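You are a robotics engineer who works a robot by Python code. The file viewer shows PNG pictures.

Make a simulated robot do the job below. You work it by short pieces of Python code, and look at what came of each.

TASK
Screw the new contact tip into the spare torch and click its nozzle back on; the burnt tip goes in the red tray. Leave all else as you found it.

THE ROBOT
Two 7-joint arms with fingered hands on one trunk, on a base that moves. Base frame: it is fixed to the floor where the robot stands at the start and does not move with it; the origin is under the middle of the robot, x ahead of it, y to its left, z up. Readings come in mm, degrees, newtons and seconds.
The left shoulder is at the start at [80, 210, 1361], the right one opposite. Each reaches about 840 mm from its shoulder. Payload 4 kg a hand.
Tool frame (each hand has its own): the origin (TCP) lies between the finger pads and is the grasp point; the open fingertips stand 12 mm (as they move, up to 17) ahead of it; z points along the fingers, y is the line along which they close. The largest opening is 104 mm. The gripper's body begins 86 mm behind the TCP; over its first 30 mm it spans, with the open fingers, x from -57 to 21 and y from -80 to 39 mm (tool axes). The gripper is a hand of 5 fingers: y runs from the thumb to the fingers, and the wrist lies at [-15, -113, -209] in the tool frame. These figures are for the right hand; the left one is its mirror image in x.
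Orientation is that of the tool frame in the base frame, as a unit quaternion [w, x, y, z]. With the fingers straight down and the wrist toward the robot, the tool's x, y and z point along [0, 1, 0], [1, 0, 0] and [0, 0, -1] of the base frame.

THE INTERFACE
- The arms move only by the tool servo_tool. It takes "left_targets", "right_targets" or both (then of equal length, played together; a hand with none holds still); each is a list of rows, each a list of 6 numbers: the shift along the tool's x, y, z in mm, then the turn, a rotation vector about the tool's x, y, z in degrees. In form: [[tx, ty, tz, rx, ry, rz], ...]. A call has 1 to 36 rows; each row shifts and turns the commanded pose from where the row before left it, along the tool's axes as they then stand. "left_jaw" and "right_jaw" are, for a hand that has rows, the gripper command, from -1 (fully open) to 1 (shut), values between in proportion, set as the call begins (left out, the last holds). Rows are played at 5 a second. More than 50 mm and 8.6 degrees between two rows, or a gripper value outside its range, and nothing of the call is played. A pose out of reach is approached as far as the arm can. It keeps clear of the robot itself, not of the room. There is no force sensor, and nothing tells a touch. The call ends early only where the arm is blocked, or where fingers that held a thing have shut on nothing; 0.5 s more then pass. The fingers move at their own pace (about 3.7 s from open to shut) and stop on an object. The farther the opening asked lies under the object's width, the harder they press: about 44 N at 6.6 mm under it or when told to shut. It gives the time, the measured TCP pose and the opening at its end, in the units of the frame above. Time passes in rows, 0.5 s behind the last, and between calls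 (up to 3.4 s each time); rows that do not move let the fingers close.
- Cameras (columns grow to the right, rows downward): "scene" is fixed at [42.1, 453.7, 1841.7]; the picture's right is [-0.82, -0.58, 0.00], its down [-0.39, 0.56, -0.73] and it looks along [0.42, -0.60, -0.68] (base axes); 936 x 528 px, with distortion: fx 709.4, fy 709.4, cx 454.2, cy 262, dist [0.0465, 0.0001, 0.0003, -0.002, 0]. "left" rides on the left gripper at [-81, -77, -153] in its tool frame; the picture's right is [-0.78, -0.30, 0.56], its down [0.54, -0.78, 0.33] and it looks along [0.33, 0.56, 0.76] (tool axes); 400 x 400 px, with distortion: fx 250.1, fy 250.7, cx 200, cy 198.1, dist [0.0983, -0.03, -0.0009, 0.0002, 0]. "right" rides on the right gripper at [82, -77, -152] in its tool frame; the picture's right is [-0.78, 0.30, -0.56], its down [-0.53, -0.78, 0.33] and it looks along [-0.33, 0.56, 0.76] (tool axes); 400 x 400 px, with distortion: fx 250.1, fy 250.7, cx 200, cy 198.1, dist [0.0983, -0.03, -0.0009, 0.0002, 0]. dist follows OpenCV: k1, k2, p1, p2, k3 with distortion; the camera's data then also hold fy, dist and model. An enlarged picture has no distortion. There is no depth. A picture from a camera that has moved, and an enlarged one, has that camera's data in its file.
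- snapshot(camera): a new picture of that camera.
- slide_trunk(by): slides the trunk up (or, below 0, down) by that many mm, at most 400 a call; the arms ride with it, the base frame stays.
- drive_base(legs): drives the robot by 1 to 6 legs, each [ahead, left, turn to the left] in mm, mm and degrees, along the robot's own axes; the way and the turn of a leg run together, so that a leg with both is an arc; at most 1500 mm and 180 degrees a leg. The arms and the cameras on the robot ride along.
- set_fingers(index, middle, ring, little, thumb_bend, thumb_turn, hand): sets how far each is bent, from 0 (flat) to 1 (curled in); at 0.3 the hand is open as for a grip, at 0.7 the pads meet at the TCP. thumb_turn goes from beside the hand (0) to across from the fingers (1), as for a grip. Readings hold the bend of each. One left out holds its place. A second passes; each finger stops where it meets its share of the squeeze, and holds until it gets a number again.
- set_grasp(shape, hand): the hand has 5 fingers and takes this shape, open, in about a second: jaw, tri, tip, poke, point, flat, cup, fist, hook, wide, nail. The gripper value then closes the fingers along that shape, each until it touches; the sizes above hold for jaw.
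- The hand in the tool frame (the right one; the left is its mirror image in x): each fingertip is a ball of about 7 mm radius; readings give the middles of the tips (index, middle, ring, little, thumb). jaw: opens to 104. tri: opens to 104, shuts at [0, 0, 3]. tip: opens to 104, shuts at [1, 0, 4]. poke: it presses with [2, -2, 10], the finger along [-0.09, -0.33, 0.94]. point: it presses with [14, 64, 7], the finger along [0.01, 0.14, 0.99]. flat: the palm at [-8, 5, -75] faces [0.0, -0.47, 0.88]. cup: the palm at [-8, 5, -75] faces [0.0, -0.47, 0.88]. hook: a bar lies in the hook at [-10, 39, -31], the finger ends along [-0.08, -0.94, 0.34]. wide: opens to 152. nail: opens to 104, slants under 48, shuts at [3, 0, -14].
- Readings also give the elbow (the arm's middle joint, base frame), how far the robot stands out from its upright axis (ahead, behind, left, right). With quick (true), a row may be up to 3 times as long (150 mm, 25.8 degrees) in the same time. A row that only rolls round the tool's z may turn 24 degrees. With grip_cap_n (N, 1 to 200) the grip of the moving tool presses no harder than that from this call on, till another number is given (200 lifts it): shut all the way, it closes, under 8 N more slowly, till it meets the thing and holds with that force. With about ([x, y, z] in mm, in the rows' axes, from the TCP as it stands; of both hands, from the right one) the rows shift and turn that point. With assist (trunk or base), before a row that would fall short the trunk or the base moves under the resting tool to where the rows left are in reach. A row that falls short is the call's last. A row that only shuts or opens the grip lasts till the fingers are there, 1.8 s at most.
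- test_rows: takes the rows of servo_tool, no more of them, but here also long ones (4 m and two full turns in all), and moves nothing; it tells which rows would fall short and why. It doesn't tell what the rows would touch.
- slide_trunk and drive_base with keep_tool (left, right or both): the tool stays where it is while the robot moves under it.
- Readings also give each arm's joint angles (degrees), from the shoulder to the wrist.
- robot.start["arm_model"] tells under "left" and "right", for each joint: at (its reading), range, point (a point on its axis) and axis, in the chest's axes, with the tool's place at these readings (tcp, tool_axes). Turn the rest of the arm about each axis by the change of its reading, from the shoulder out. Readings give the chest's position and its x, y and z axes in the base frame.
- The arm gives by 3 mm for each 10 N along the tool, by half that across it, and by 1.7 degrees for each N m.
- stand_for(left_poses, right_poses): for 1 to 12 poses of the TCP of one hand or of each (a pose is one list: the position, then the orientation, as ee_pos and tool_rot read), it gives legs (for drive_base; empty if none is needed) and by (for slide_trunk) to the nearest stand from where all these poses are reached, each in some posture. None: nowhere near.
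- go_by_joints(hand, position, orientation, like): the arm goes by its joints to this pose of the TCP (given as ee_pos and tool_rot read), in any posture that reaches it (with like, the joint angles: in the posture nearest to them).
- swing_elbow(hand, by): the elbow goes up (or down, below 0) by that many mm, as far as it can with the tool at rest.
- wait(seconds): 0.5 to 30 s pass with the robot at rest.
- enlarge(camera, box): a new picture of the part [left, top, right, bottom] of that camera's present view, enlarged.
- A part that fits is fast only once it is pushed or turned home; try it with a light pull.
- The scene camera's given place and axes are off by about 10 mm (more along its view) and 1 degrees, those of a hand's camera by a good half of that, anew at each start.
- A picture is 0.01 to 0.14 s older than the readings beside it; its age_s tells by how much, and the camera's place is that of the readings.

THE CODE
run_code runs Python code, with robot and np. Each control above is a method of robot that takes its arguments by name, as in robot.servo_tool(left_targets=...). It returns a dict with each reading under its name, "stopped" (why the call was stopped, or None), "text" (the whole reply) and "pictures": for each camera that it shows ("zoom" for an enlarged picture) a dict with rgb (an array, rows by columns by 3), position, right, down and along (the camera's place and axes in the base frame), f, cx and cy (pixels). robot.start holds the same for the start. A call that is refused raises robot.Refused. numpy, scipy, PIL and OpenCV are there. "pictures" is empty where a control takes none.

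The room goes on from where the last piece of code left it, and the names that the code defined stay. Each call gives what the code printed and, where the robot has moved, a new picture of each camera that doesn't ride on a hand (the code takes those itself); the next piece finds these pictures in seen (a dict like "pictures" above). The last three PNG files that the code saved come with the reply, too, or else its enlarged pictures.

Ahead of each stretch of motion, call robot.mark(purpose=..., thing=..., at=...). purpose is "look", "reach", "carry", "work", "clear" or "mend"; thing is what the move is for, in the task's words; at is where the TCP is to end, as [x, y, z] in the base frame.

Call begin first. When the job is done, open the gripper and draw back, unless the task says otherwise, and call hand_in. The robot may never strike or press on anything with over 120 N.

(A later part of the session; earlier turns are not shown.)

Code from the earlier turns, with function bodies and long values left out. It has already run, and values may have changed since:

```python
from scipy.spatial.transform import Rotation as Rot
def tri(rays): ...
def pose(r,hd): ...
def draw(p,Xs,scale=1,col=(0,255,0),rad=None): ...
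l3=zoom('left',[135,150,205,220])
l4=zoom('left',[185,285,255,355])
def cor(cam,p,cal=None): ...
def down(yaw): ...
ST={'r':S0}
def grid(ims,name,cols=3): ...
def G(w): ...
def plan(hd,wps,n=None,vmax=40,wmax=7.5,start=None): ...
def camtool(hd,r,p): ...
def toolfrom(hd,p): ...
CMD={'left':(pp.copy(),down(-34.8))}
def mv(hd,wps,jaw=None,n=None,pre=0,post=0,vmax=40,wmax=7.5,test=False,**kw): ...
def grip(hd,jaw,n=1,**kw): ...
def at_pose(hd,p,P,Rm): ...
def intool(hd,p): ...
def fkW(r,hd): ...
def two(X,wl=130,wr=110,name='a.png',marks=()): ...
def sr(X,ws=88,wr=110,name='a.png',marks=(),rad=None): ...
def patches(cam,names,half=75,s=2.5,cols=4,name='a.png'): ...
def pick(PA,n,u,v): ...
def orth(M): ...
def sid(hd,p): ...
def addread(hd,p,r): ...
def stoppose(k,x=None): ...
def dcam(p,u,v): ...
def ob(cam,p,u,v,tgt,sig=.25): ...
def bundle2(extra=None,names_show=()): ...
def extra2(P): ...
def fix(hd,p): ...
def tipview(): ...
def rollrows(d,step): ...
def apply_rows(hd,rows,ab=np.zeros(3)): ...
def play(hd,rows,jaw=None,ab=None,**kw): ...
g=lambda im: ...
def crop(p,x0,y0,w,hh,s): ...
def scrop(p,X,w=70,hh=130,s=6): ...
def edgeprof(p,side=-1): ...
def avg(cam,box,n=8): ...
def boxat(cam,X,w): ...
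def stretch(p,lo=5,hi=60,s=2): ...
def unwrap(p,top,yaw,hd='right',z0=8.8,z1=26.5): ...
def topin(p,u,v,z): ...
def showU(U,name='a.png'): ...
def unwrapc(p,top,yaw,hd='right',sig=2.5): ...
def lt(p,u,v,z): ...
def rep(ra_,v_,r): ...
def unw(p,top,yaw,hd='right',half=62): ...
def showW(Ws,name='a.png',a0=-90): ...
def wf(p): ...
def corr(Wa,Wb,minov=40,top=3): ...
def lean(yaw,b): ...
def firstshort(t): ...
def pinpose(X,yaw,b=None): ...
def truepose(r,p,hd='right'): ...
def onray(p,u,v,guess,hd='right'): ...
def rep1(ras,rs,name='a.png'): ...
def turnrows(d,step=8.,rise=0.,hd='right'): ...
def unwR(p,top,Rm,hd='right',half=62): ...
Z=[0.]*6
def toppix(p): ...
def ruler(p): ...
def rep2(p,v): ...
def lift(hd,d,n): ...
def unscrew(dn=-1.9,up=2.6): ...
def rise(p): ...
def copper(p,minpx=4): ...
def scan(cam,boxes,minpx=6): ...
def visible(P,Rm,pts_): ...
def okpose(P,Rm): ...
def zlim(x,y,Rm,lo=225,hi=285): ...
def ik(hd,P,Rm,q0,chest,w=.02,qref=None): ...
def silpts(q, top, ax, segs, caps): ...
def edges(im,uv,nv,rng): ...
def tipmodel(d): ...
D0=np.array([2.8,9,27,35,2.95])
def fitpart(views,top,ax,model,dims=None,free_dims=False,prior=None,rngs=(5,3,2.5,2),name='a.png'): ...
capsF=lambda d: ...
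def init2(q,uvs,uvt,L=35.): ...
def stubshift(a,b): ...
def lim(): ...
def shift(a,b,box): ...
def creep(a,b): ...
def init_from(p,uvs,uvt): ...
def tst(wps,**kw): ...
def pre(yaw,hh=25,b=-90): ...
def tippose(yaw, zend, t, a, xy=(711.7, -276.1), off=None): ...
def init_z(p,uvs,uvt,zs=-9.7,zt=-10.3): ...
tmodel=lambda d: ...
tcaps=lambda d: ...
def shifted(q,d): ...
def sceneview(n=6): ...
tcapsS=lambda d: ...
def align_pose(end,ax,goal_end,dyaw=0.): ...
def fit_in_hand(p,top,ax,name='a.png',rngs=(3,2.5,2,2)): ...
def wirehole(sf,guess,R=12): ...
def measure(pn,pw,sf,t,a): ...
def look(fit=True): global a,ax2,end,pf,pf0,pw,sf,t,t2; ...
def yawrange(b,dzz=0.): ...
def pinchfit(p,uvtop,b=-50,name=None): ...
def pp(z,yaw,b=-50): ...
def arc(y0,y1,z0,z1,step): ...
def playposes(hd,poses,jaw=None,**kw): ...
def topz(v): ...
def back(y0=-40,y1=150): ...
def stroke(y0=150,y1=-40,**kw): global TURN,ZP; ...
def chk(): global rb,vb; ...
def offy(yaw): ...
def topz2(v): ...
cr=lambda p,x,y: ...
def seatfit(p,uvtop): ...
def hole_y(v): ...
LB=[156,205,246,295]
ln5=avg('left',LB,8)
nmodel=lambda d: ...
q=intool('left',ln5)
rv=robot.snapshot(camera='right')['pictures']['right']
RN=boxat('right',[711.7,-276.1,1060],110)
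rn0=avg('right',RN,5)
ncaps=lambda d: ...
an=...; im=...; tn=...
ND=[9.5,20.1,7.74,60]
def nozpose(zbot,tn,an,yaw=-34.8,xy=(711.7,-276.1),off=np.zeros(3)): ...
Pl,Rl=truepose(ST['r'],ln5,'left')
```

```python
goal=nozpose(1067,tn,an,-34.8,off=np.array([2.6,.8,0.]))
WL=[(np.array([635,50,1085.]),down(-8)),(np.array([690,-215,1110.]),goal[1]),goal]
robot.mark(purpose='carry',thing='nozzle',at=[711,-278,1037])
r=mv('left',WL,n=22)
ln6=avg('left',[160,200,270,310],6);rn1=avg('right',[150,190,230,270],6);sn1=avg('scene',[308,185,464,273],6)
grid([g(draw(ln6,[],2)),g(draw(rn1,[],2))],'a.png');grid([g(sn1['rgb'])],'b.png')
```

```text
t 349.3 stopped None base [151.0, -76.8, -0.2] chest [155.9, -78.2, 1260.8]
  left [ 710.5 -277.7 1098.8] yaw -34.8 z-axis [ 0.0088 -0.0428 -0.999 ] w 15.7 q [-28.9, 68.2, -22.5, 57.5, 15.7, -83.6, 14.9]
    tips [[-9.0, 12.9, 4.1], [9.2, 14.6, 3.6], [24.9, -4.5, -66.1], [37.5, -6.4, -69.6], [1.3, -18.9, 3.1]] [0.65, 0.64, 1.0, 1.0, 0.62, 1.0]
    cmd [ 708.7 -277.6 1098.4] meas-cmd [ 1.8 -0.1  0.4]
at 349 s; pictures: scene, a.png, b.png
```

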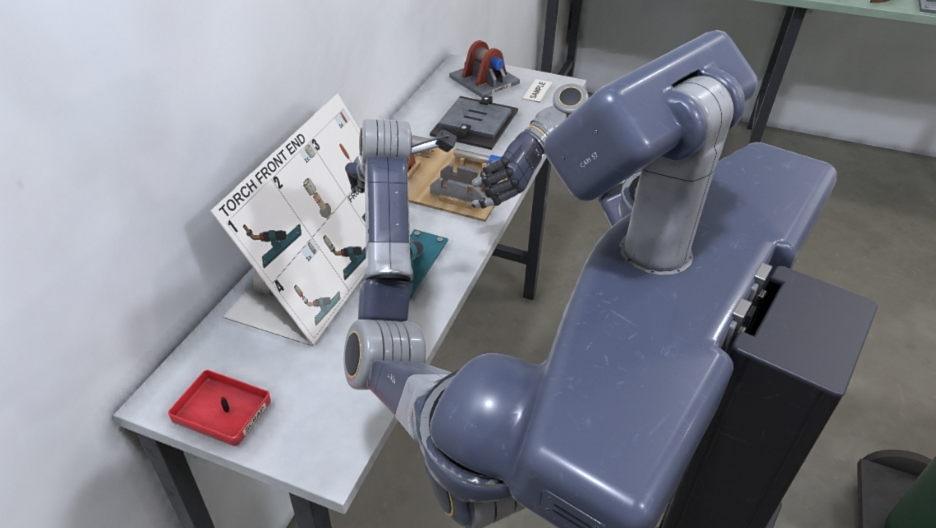

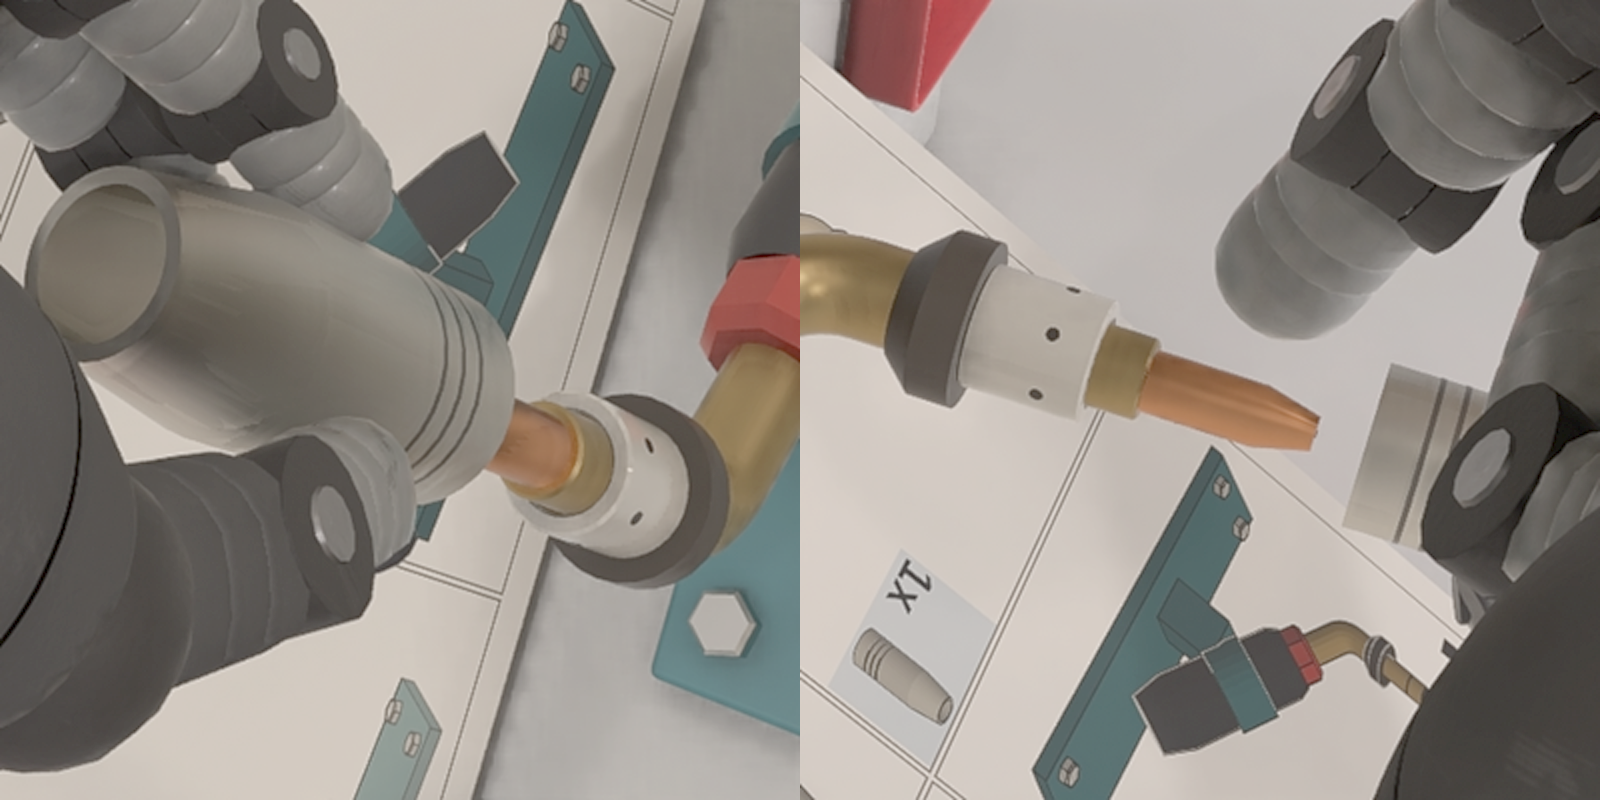

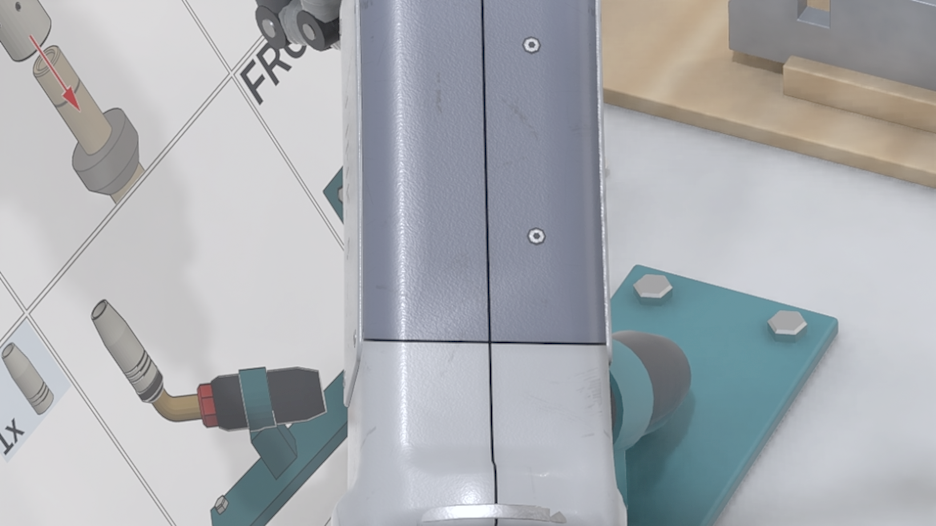

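```python
DN=np.array([0,0,-1.]);TT=np.array([711.7,-276.1,1059.7])
def basecam(hd,p):
    P_,R_=truepose(ST['r'],p,hd);return cor(hd,at_pose(hd,p,P_,R_)),P_,R_
def register(hd,p,mod,caps,init=np.zeros(3),rngs=(5,3,2,2),fit_ax=.004):
    q,P_,R_=basecam(hd,p);los=TT-q['position'];los/=np.linalg.norm(los)
    t_,a_,_,im=fitpart([(q,caps)],TT+init,DN,mod,dims=[0],prior=lambda t,a:list((a-DN)/fit_ax)+[((t-TT)@los)/.2],rngs=rngs,name=None)
    c=t_+40*a_;v=np.cross(a_,DN);Rc=Rot.from_rotvec(v).as_matrix();q=dict(q)
    q['position']=TT+40*DN+Rc@(q['position']-c)
    for k in('right','down','along'): q[k]=Rc@q[k]
    return q,TT+40*DN+Rc@(P_-c),Rc@R_,im[0]
modR=lambda d:tipmodel(D0)+[(28.8,6.55,34,6.55,5),(37,9.8,53,9.8,12),(55.5,13.5,60.5,13.5,5)]
modL=lambda d:[(20,5,26,5,6),(28.8,6.55,34,6.55,5),(37,9.8,50,9.8,10),(55.5,13.5,60.5,13.5,5)]
qr,_,_,i1=register('right',rn1,modR,lambda d:[(0,2.8,-1,70)])
ql,Pl,Rl,i2=register('left',ln6,modL,lambda d:[(27.3,5,1,70)])
grid([i2,i1],'a.png')
```

```text
top [ 711.47 -275.84 1059.46] ax [-0.003  0.003 -1.   ] dims [0] sd [0.1  0.17 0.03 0.05 0.22]
top [ 711.16 -275.94 1059.23] ax [ 0.004  0.002 -1.   ] dims [0] sd [0.12 0.05 0.17 0.17 0.14]
at 349 s; pictures: a.png
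```

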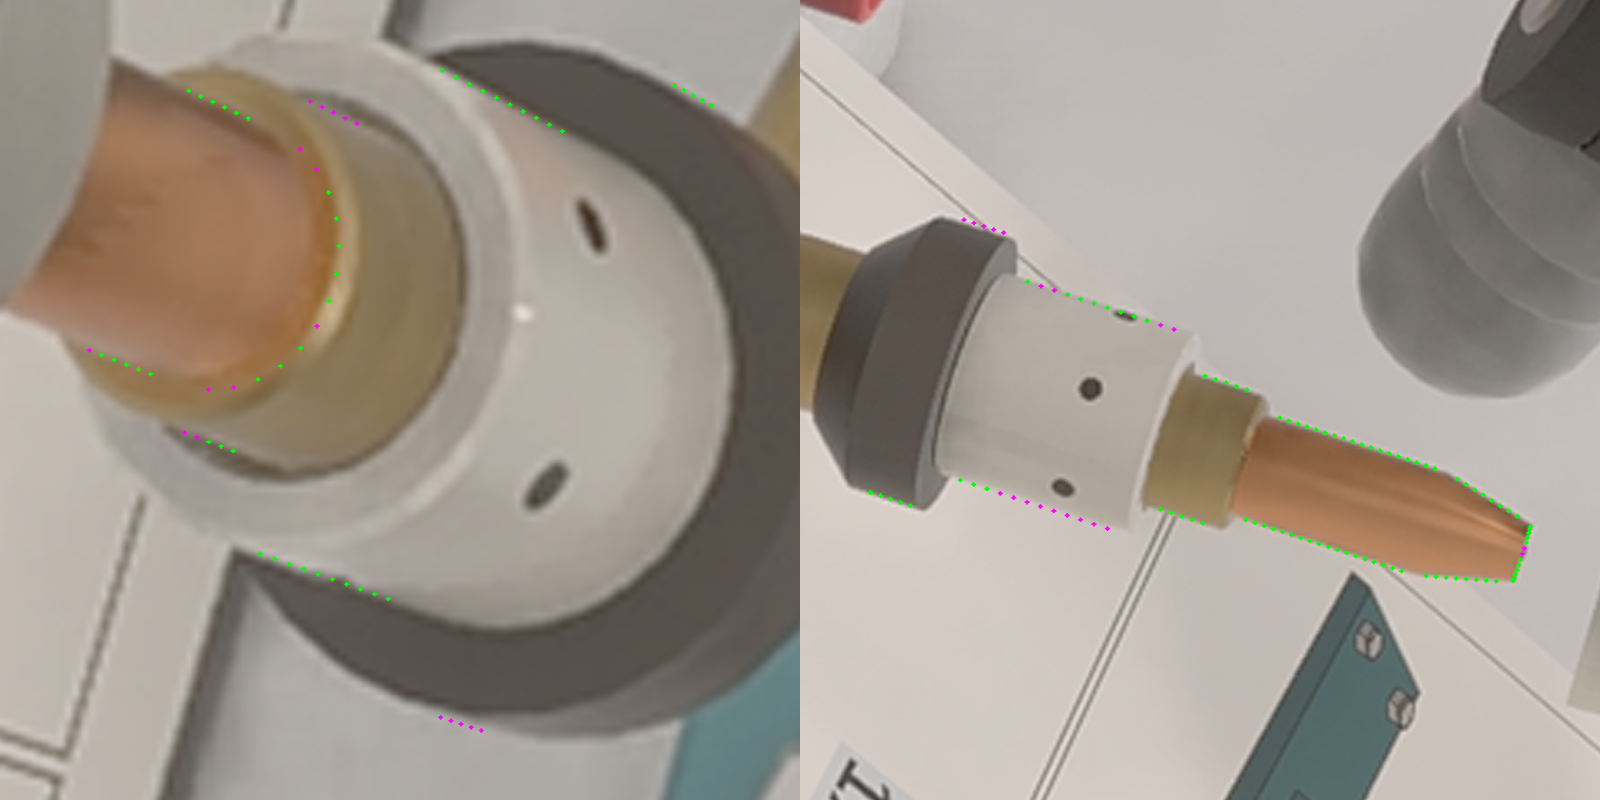

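```python
def nozfit(ln,ql,Pl,Rl,qr,smin=49):
    global tn,an
    tn,an,_,im=fitpart([(intool('left',ln),ncaps)],tn,an,nmodel,dims=ND,name=None,rngs=(4,3,2.5,2))
    top=Pl+Rl@tn;ax=Rl@an;bot=top+60*ax
    dl=bot-ql['position'];eL=np.cross(dl,DN);eL/=np.linalg.norm(eL)
    print('left cam: bottom',(bot-[711.7,-276.1,0]).round(2),'ax',ax.round(3),'lateral %.2f'%((bot-TT)@eL),eL.round(2))
    dr=bot-qr['position'];dr/=np.linalg.norm(dr);eR=np.cross(dr,DN);eR/=np.linalg.norm(eR)
    t_,a_,_,im2=fitpart([(qr,lambda d:[(60,13,1,70)])],top,ax,lambda d:[(smin,13,59,13,12)],dims=ND,name=None,rngs=(5,3,2,2),prior=lambda t,a:list((a-ax)/.01)+[((t+60*a-bot)@dr)/.3])
    b2=t_+60*a_;print('right cam: bottom',(b2-[711.7,-276.1,0]).round(2),'lateral %.2f'%((b2-TT)@eR),eR.round(2))
    B,e=tri([(ql['position'],dl/np.linalg.norm(dl)),(qr['position'],(b2-qr['position'])/np.linalg.norm(b2-qr['position']))])
    xy=np.linalg.solve([eL[:2],eR[:2]],[(bot-TT)@eL,(b2-TT)@eR])
    print('triangulated',(B-[711.7,-276.1,0]).round(2),np.round(e,2),'by laterals',xy.round(2))
    grid([im[0],im2[0]],'a.png');return B,ax
B,axn=nozfit(ln6,ql,Pl,Rl,qr)
```

```text
top [  0.54   0.41 -28.78] ax [ 0.024 -0.026  0.999] dims [ 9.5  20.1   7.74 60.  ] sd [0.09 0.09 0.12 0.04 0.07]
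left cam: bottom [   0.08   -0.67 1067.36] ax [-0.005 -0.01  -1.   ] lateral -0.68 [-0.15  0.99  0.  ]
top [ 710.17 -275.2  1127.74] ax [ 0.006 -0.014 -1.   ] dims [ 9.5  20.1   7.74 60.  ] sd [0.26 0.41 0.07 0.15 0.37]
right cam: bottom [  -1.17    0.08 1067.75] lateral 1.06 [-0.87  0.49  0.  ]
triangulated [  -0.91   -0.51 1068.  ] [0.56 0.56] by laterals [-1.73 -0.94]
at 349 s; pictures: a.png
```

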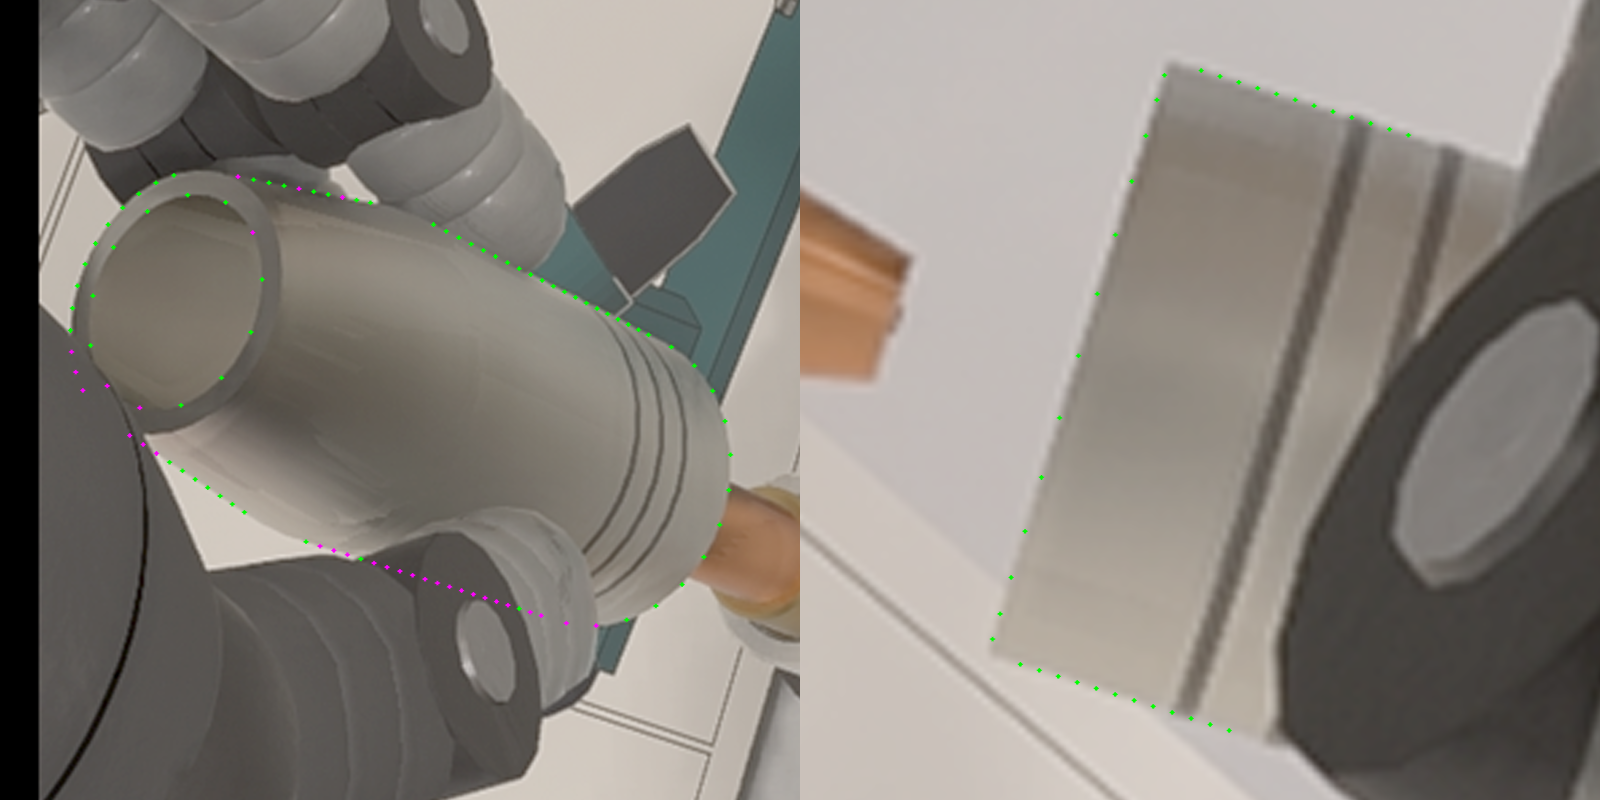

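```python
def nalign(d,ax):
    v=np.cross(ax/np.linalg.norm(ax),DN);Rc=Rot.from_rotvec(v).as_matrix();e=tn+60*an
    P0,R0=CMD['left'];R1=Rc@R0;return (P0+R0@e+np.array(d)-R1@e,R1)
goal=nalign([1.5,.8,1026.5-1067.75],np.array([-.003,-.011,-1]))
r=mv('left',[goal],n=6)
def nlook(smin=36,fit=True):
    global ln6,rn1,qr,ql,Pl,Rl,B,axn
    ln6=avg('left',[160,205,255,300],6);rn1=avg('right',[150,190,230,270],6)
    grid([g(draw(ln6,[],2)),g(draw(rn1,[],2))],'b.png')
    if fit:
        qr,_,_,i1=register('right',rn1,lambda d:[(37,9.8,53,9.8,12),(55.8,13.4,60.5,13.4,5)],lambda d:[(54.9,13.3,1,70)],fit_ax=.001)
        ql,Pl,Rl,i2=register('left',ln6,lambda d:[(45,9.8,51,9.8,5),(55.8,13.4,60.5,13.4,5)],lambda d:[(54.4,9.7,1,75)],fit_ax=.001)
        grid([i2,i1],'c.png')
        B,axn=nozfit(ln6,ql,Pl,Rl,qr,smin)
nlook()
```

```text
t 350.8 stopped None base [151.0, -76.8, -0.2] chest [155.9, -78.2, 1260.8]
  left [ 710.6 -275.6 1057.1] yaw -35.0 z-axis [ 0.0122 -0.0365 -0.9993] w 14.8 q [-28.5, 63.2, -23.4, 58.4, 14.3, -79.5, 15.0]
    tips [[-9.1, 14.4, 5.3], [9.2, 14.6, 3.6], [24.9, -4.5, -66.1], [37.5, -6.4, -69.6], [0.0, -18.9, 3.3]] [0.64, 0.64, 1.0, 1.0, 0.62, 1.0]
    cmd [ 710.1 -277.1 1057.2] meas-cmd [ 0.5  1.5 -0.1]
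top [ 710.98 -275.53 1060.74] ax [ 0.001 -0.    -1.   ] dims [0] sd [0.1  0.17 0.06 0.06 0.06]
top [ 711.8  -275.23 1059.77] ax [ 0.  0. -1.] dims [0] sd [0.1  0.06 0.18 0.06 0.06]
top [ -0.58   0.82 -28.23] ax [ 0.052 -0.035  0.998] dims [ 9.5  20.1   7.74 60.  ] sd [0.08 0.07 0.1  0.03 0.06]
left cam: bottom [   0.21    1.67 1025.09] ax [ 0.013  0.027 -1.   ] lateral 1.62 [-0.16  0.99  0.  ]
top [ 710.64 -276.27 1083.81] ax [ 0.011  0.035 -0.999] dims [ 9.5  20.1   7.74 60.  ] sd [0.32 0.52 0.09 0.25 0.49]
right cam: bottom [  -0.43    1.91 1023.85] lateral 1.30 [-0.88  0.48  0.  ]
triangulated [   0.2     1.97 1024.08] [0.59 0.59] by laterals [-0.64  1.54]
at 351 s; pictures: scene, b.png, c.png, a.png
```

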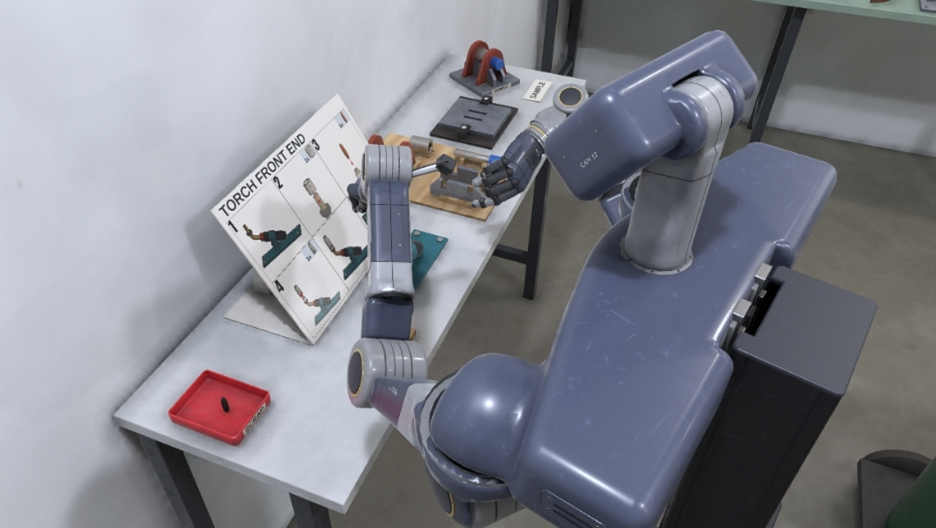

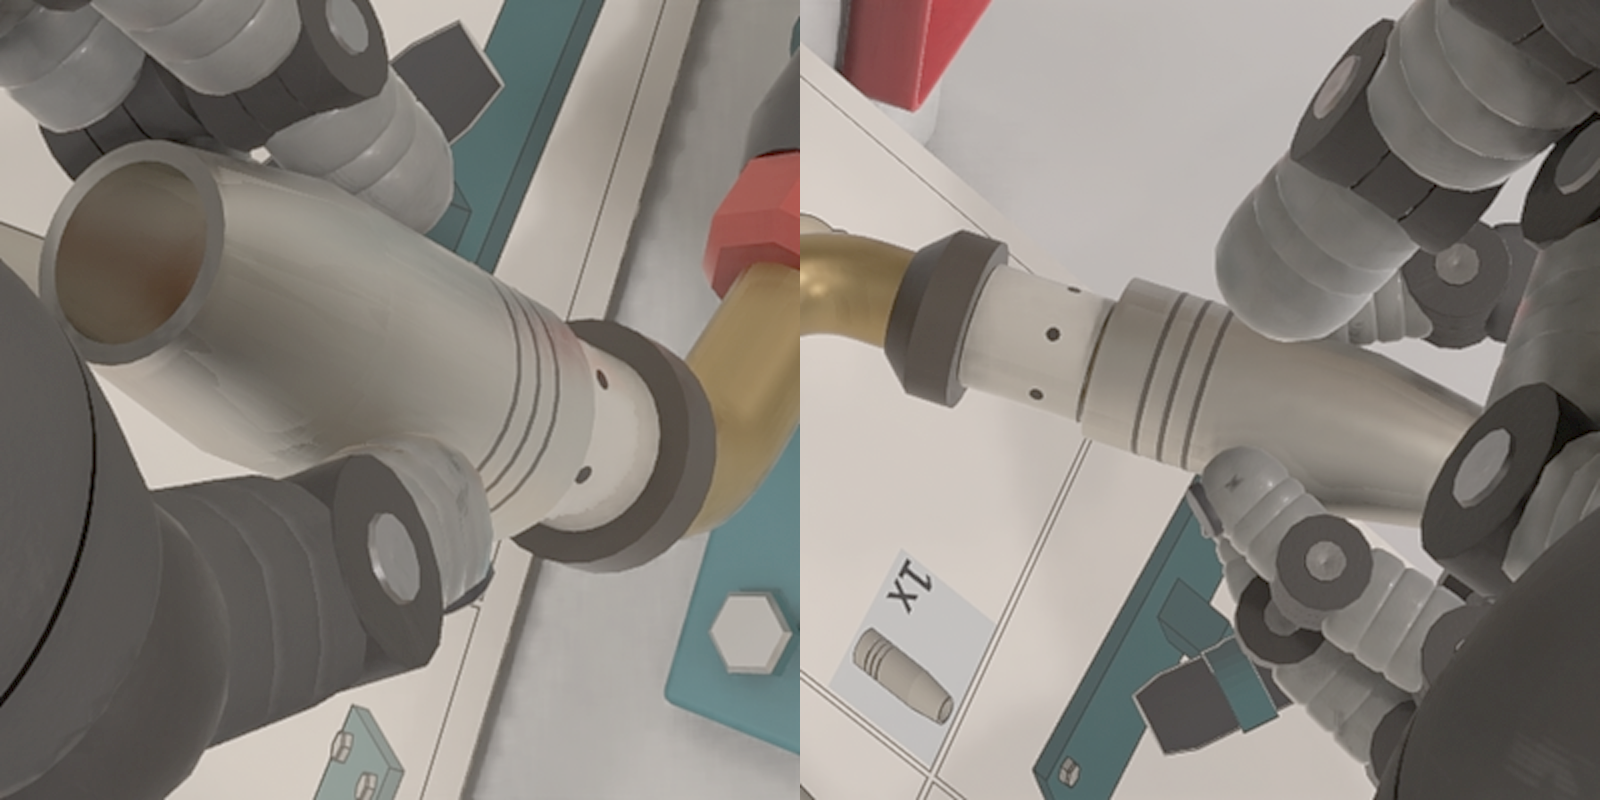

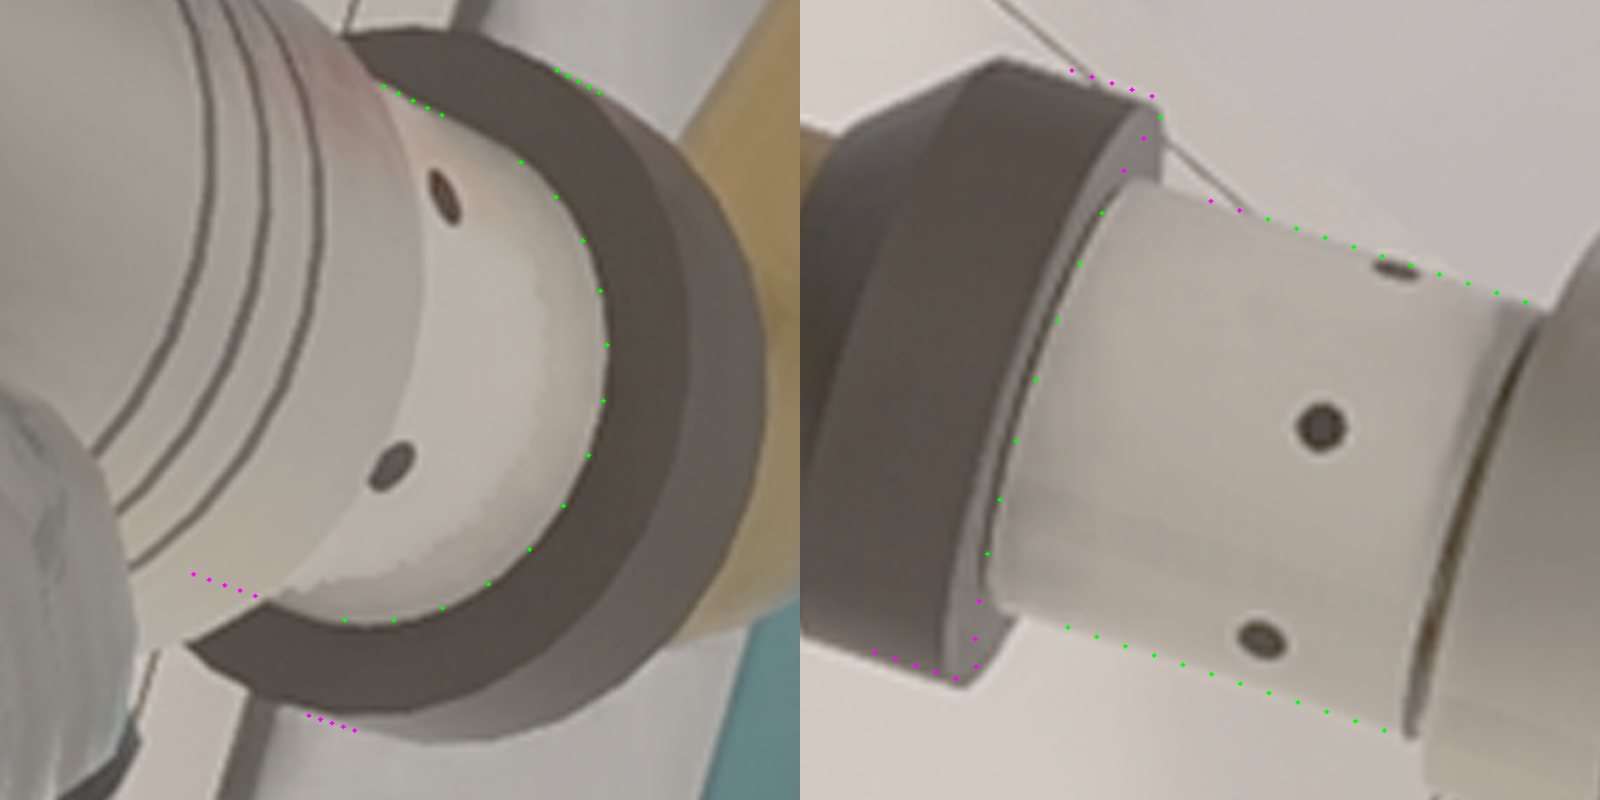

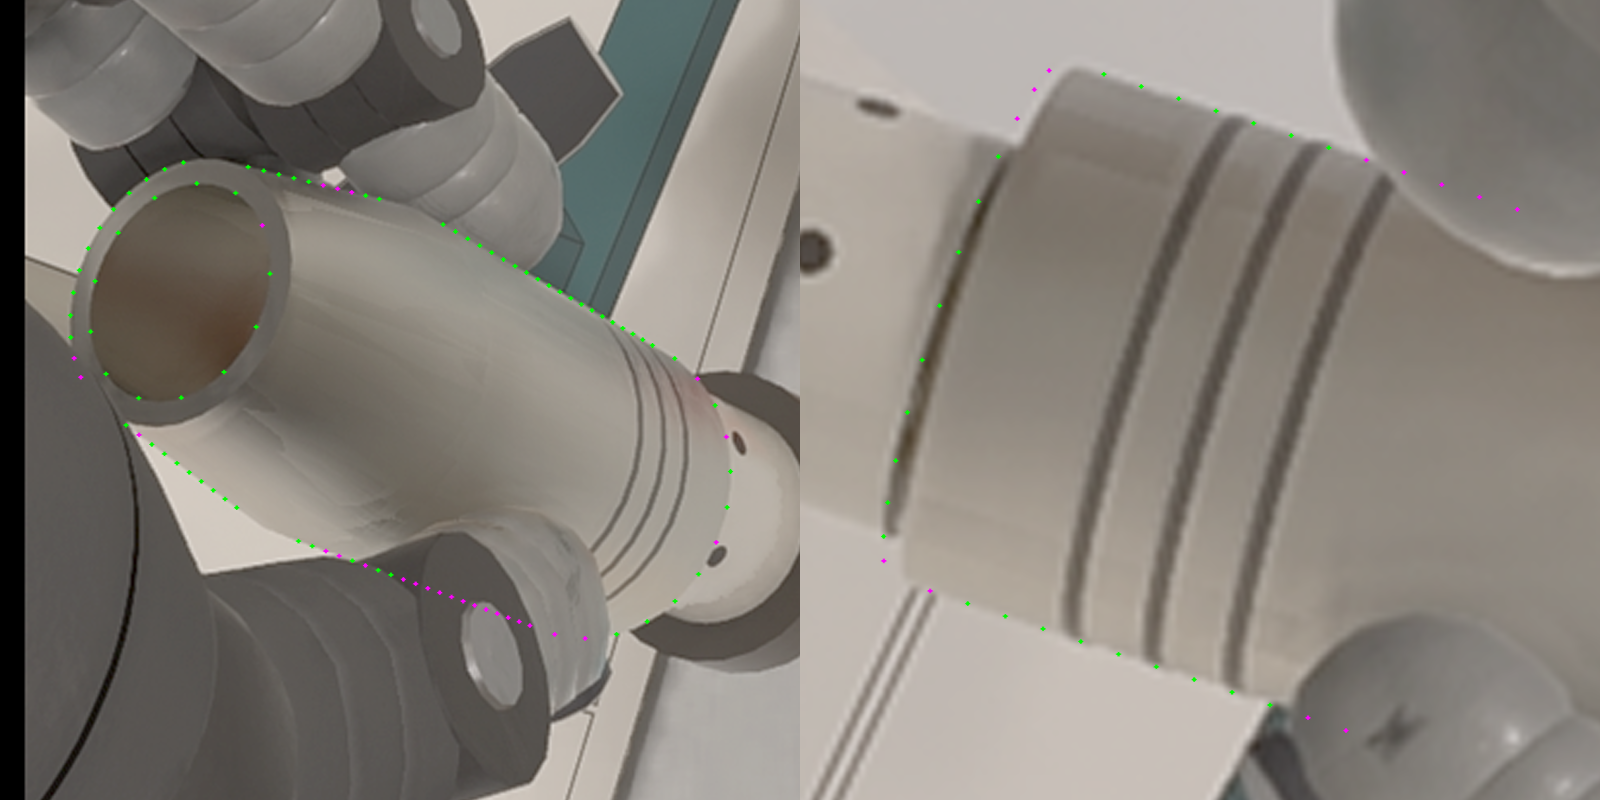

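```python
g1=nalign([.4,-1.55,-.4],np.array([.012,.028,-1]))
r=playposes('left',[g1,(g1[0]-[0,0,.6],g1[1]),(g1[0]-[0,0,2.5],g1[1]),(g1[0]-[0,0,4.5],g1[1]),(g1[0]-[0,0,6],g1[1])])
nlook(40)
```

```text
t 352.1 stopped None base [151.0, -76.8, -0.2] chest [155.6, -78.1, 1260.9]
  left [ 711.  -277.7 1051.9] yaw -34.9 z-axis [ 0.0037 -0.0589 -0.9983] w 14.9 q [-28.3, 62.3, -22.7, 58.5, 14.9, -78.3, 15.0]
    tips [[-9.1, 14.4, 5.3], [9.2, 14.6, 3.6], [24.9, -4.5, -66.1], [37.5, -6.4, -69.6], [0.0, -18.9, 3.3]] [0.64, 0.64, 1.0, 1.0, 0.62, 1.0]
    cmd [ 710.8 -277.8 1050.8] meas-cmd [0.2 0.1 1.1]
top [ 710.97 -275.58 1060.75] ax [ 0.001 -0.    -1.   ] dims [0] sd [0.1  0.17 0.06 0.06 0.06]
top [ 711.18 -274.62 1059.27] ax [ 0. -0. -1.] dims [0] sd [0.1  0.06 0.18 0.06 0.06]
top [ -1.81   0.39 -28.79] ax [ 0.085 -0.025  0.996] dims [ 9.5  20.1   7.74 60.  ] sd [0.07 0.07 0.1  0.03 0.05]
left cam: bottom [   0.51   -0.13 1021.01] ax [ 0.03   0.025 -0.999] lateral -0.19 [-0.13  0.99  0.  ]
top [ 709.48 -277.35 1080.52] ax [ 0.037  0.024 -0.999] dims [ 9.5  20.1   7.74 60.  ] sd [0.27 0.43 0.07 0.16 0.41]
right cam: bottom [  -0.02    0.19 1020.58] lateral 0.11 [-0.87  0.49  0.  ]
triangulated [   0.26    0.02 1020.76] [0.37 0.37] by laterals [-0.25 -0.23]
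at 352 s; pictures: scene, b.png, c.png, a.png
```

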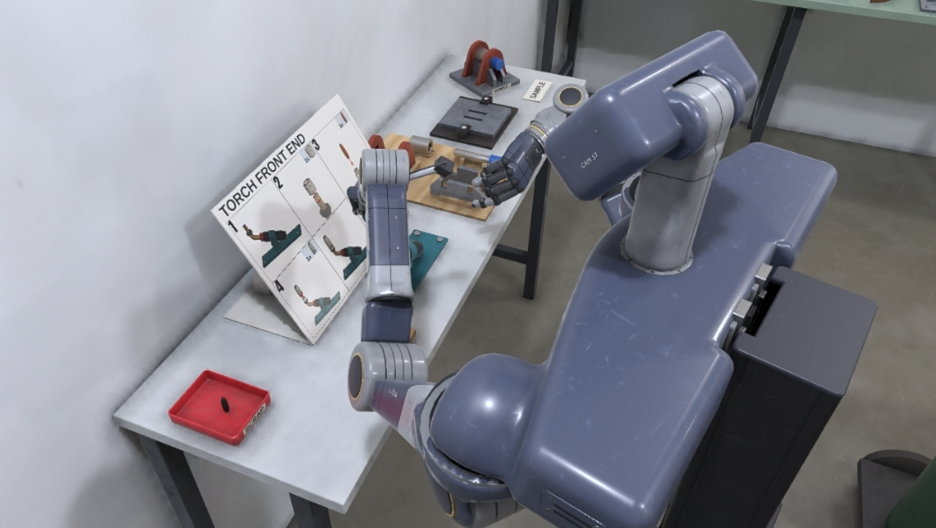

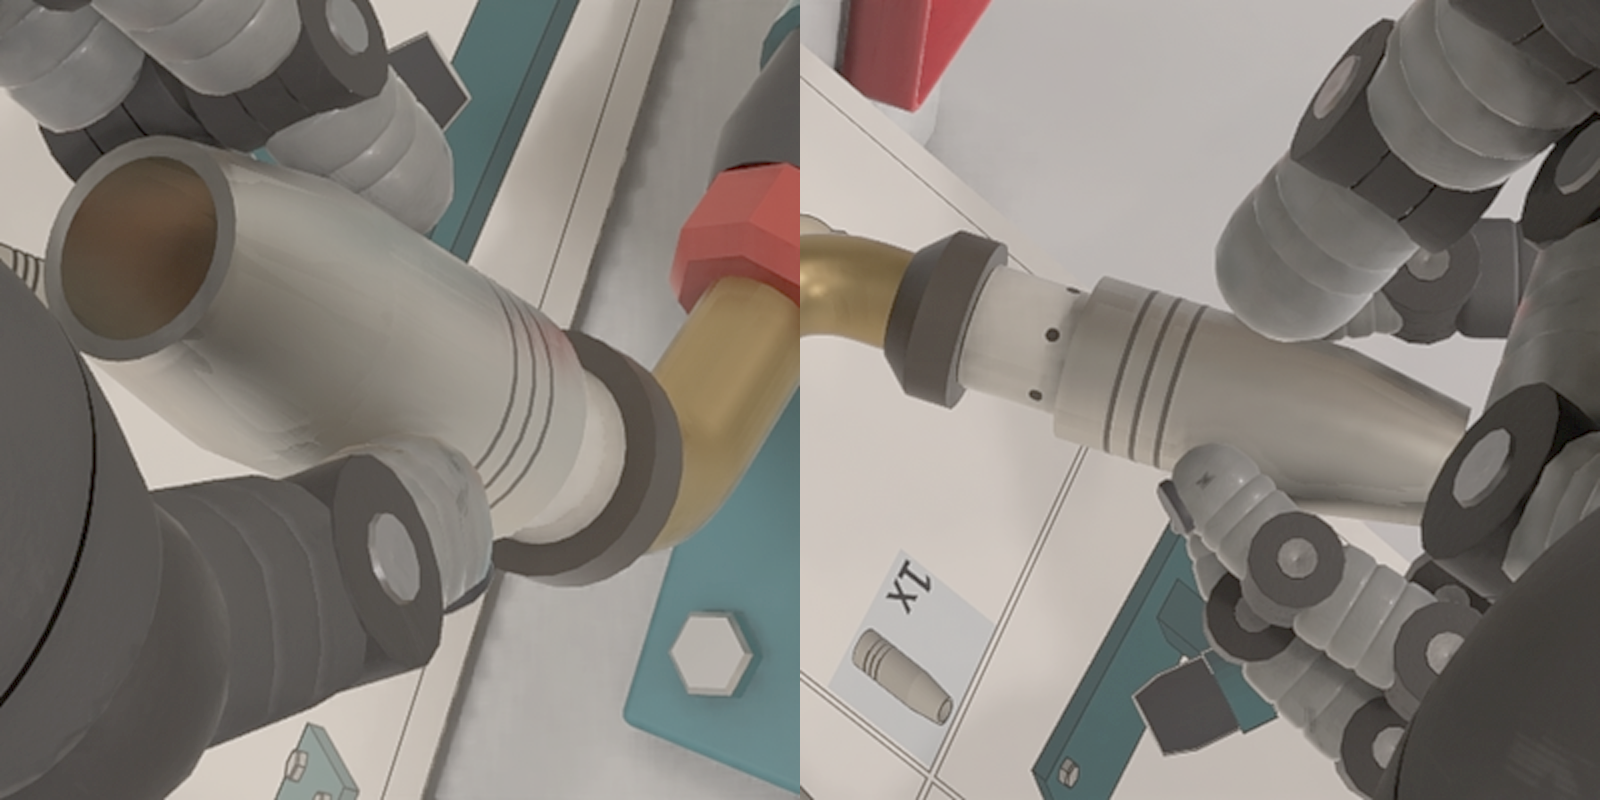

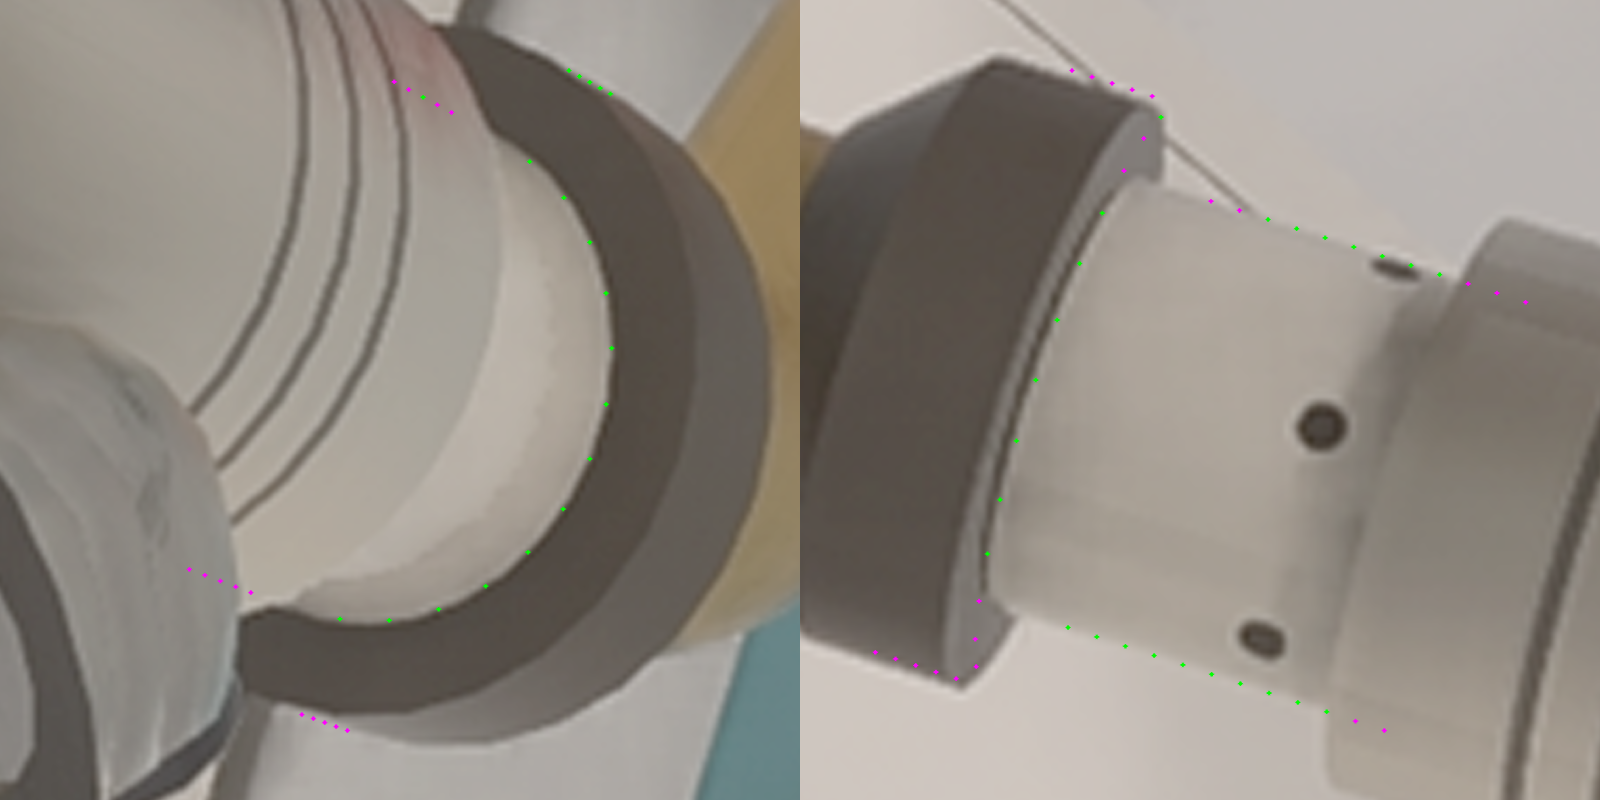

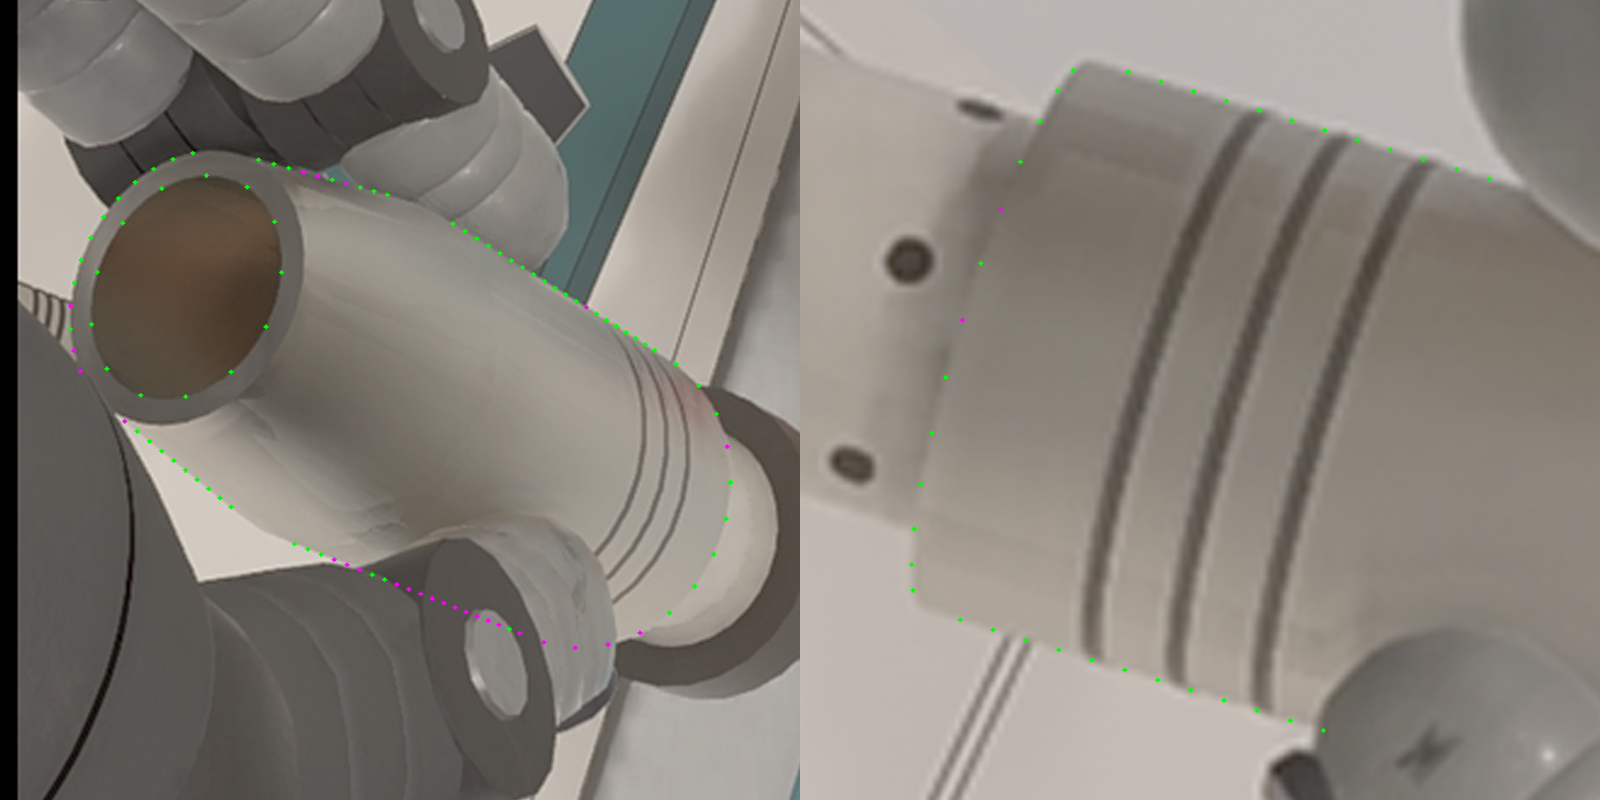

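```python
robot.mark(purpose='work',thing='nozzle',at=[712,-277,1032])
P0,R0=CMD['left'];d=np.array([.95,.8,0])
r=playposes('left',[(P0+d*.8-[0,0,1.5],R0),(P0+d-[0,0,5],R0),(P0+d-[0,0,9],R0),(P0+d-[0,0,12.5],R0),(P0+d-[0,0,15],R0),(P0+d-[0,0,17],R0)])
QR0=qr
def nlook2():
    global ln6,rn1,tn,an
    ln6=avg('left',[160,205,255,300],6);rn1=avg('right',[150,190,230,270],6)
    grid([g(draw(ln6,[],2)),g(draw(rn1,[],2))],'b.png')
    Pl,Rl=truepose(ST['r'],ln6,'left');a0=Rl.T@DN;c=tn+31*an
    tn,an,_,im=fitpart([(intool('left',ln6),ncaps)],c-31*a0,a0,nmodel,dims=ND,name=None,rngs=(6,4,3,2.5,2))
    print('left: bottom',(Pl+Rl@(tn+60*an)-[711.7,-276.1,0]).round(2),'ax',(Rl@an).round(3))
    q=dict(QR0);q['rgb']=rn1['rgb'];q['f32']=rn1['f32']
    t_,a_,_,im2=fitpart([(q,lambda d:[(0,9.5,1,70)])],np.array([711.7,-276.1,(Pl+Rl@tn)[2]]),Rl@an,nmodel,dims=ND,name=None,rngs=(7,4,3,2),prior=lambda t,a:list((a-Rl@an)/.01)+list((t+60*a-TT)[:2]/.3))
    grid([im[0],im2[0]],'a.png')
nlook2()
```

```text
t 353.5 stopped None base [151.0, -76.7, -0.2] chest [153.6, -78.7, 1260.4]
  left [ 711.1 -278.  1042.3] yaw -34.9 z-axis [ 0.0109 -0.0642 -0.9979] w 15.6 q [-28.2, 61.1, -22.8, 58.1, 14.7, -76.4, 14.8]
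    tips [[-8.2, 13.0, 5.0], [9.1, 13.7, 3.4], [24.9, -4.5, -66.1], [37.5, -6.4, -69.6], [0.0, -18.9, 3.3]] [0.64, 0.65, 1.0, 1.0, 0.62, 1.0]
    cmd [ 711.8 -277.  1033.8] meas-cmd [-0.7 -1.   8.5]
top [ -1.59   0.32 -30.26] ax [ 0.072 -0.043  0.996] dims [ 9.5  20.1   7.74 60.  ] sd [0.07 0.07 0.1  0.03 0.07]
left: bottom [   0.17    0.71 1012.42] ax [ 0.016  0.018 -1.   ]
top [ 711.92 -275.62 1071.4 ] ax [ 0.012 -0.014 -1.   ] dims [ 9.5  20.1   7.74 60.  ] sd [0.2  0.37 0.05 0.05 0.37]
at 354 s; pictures: scene, b.png, a.png
```

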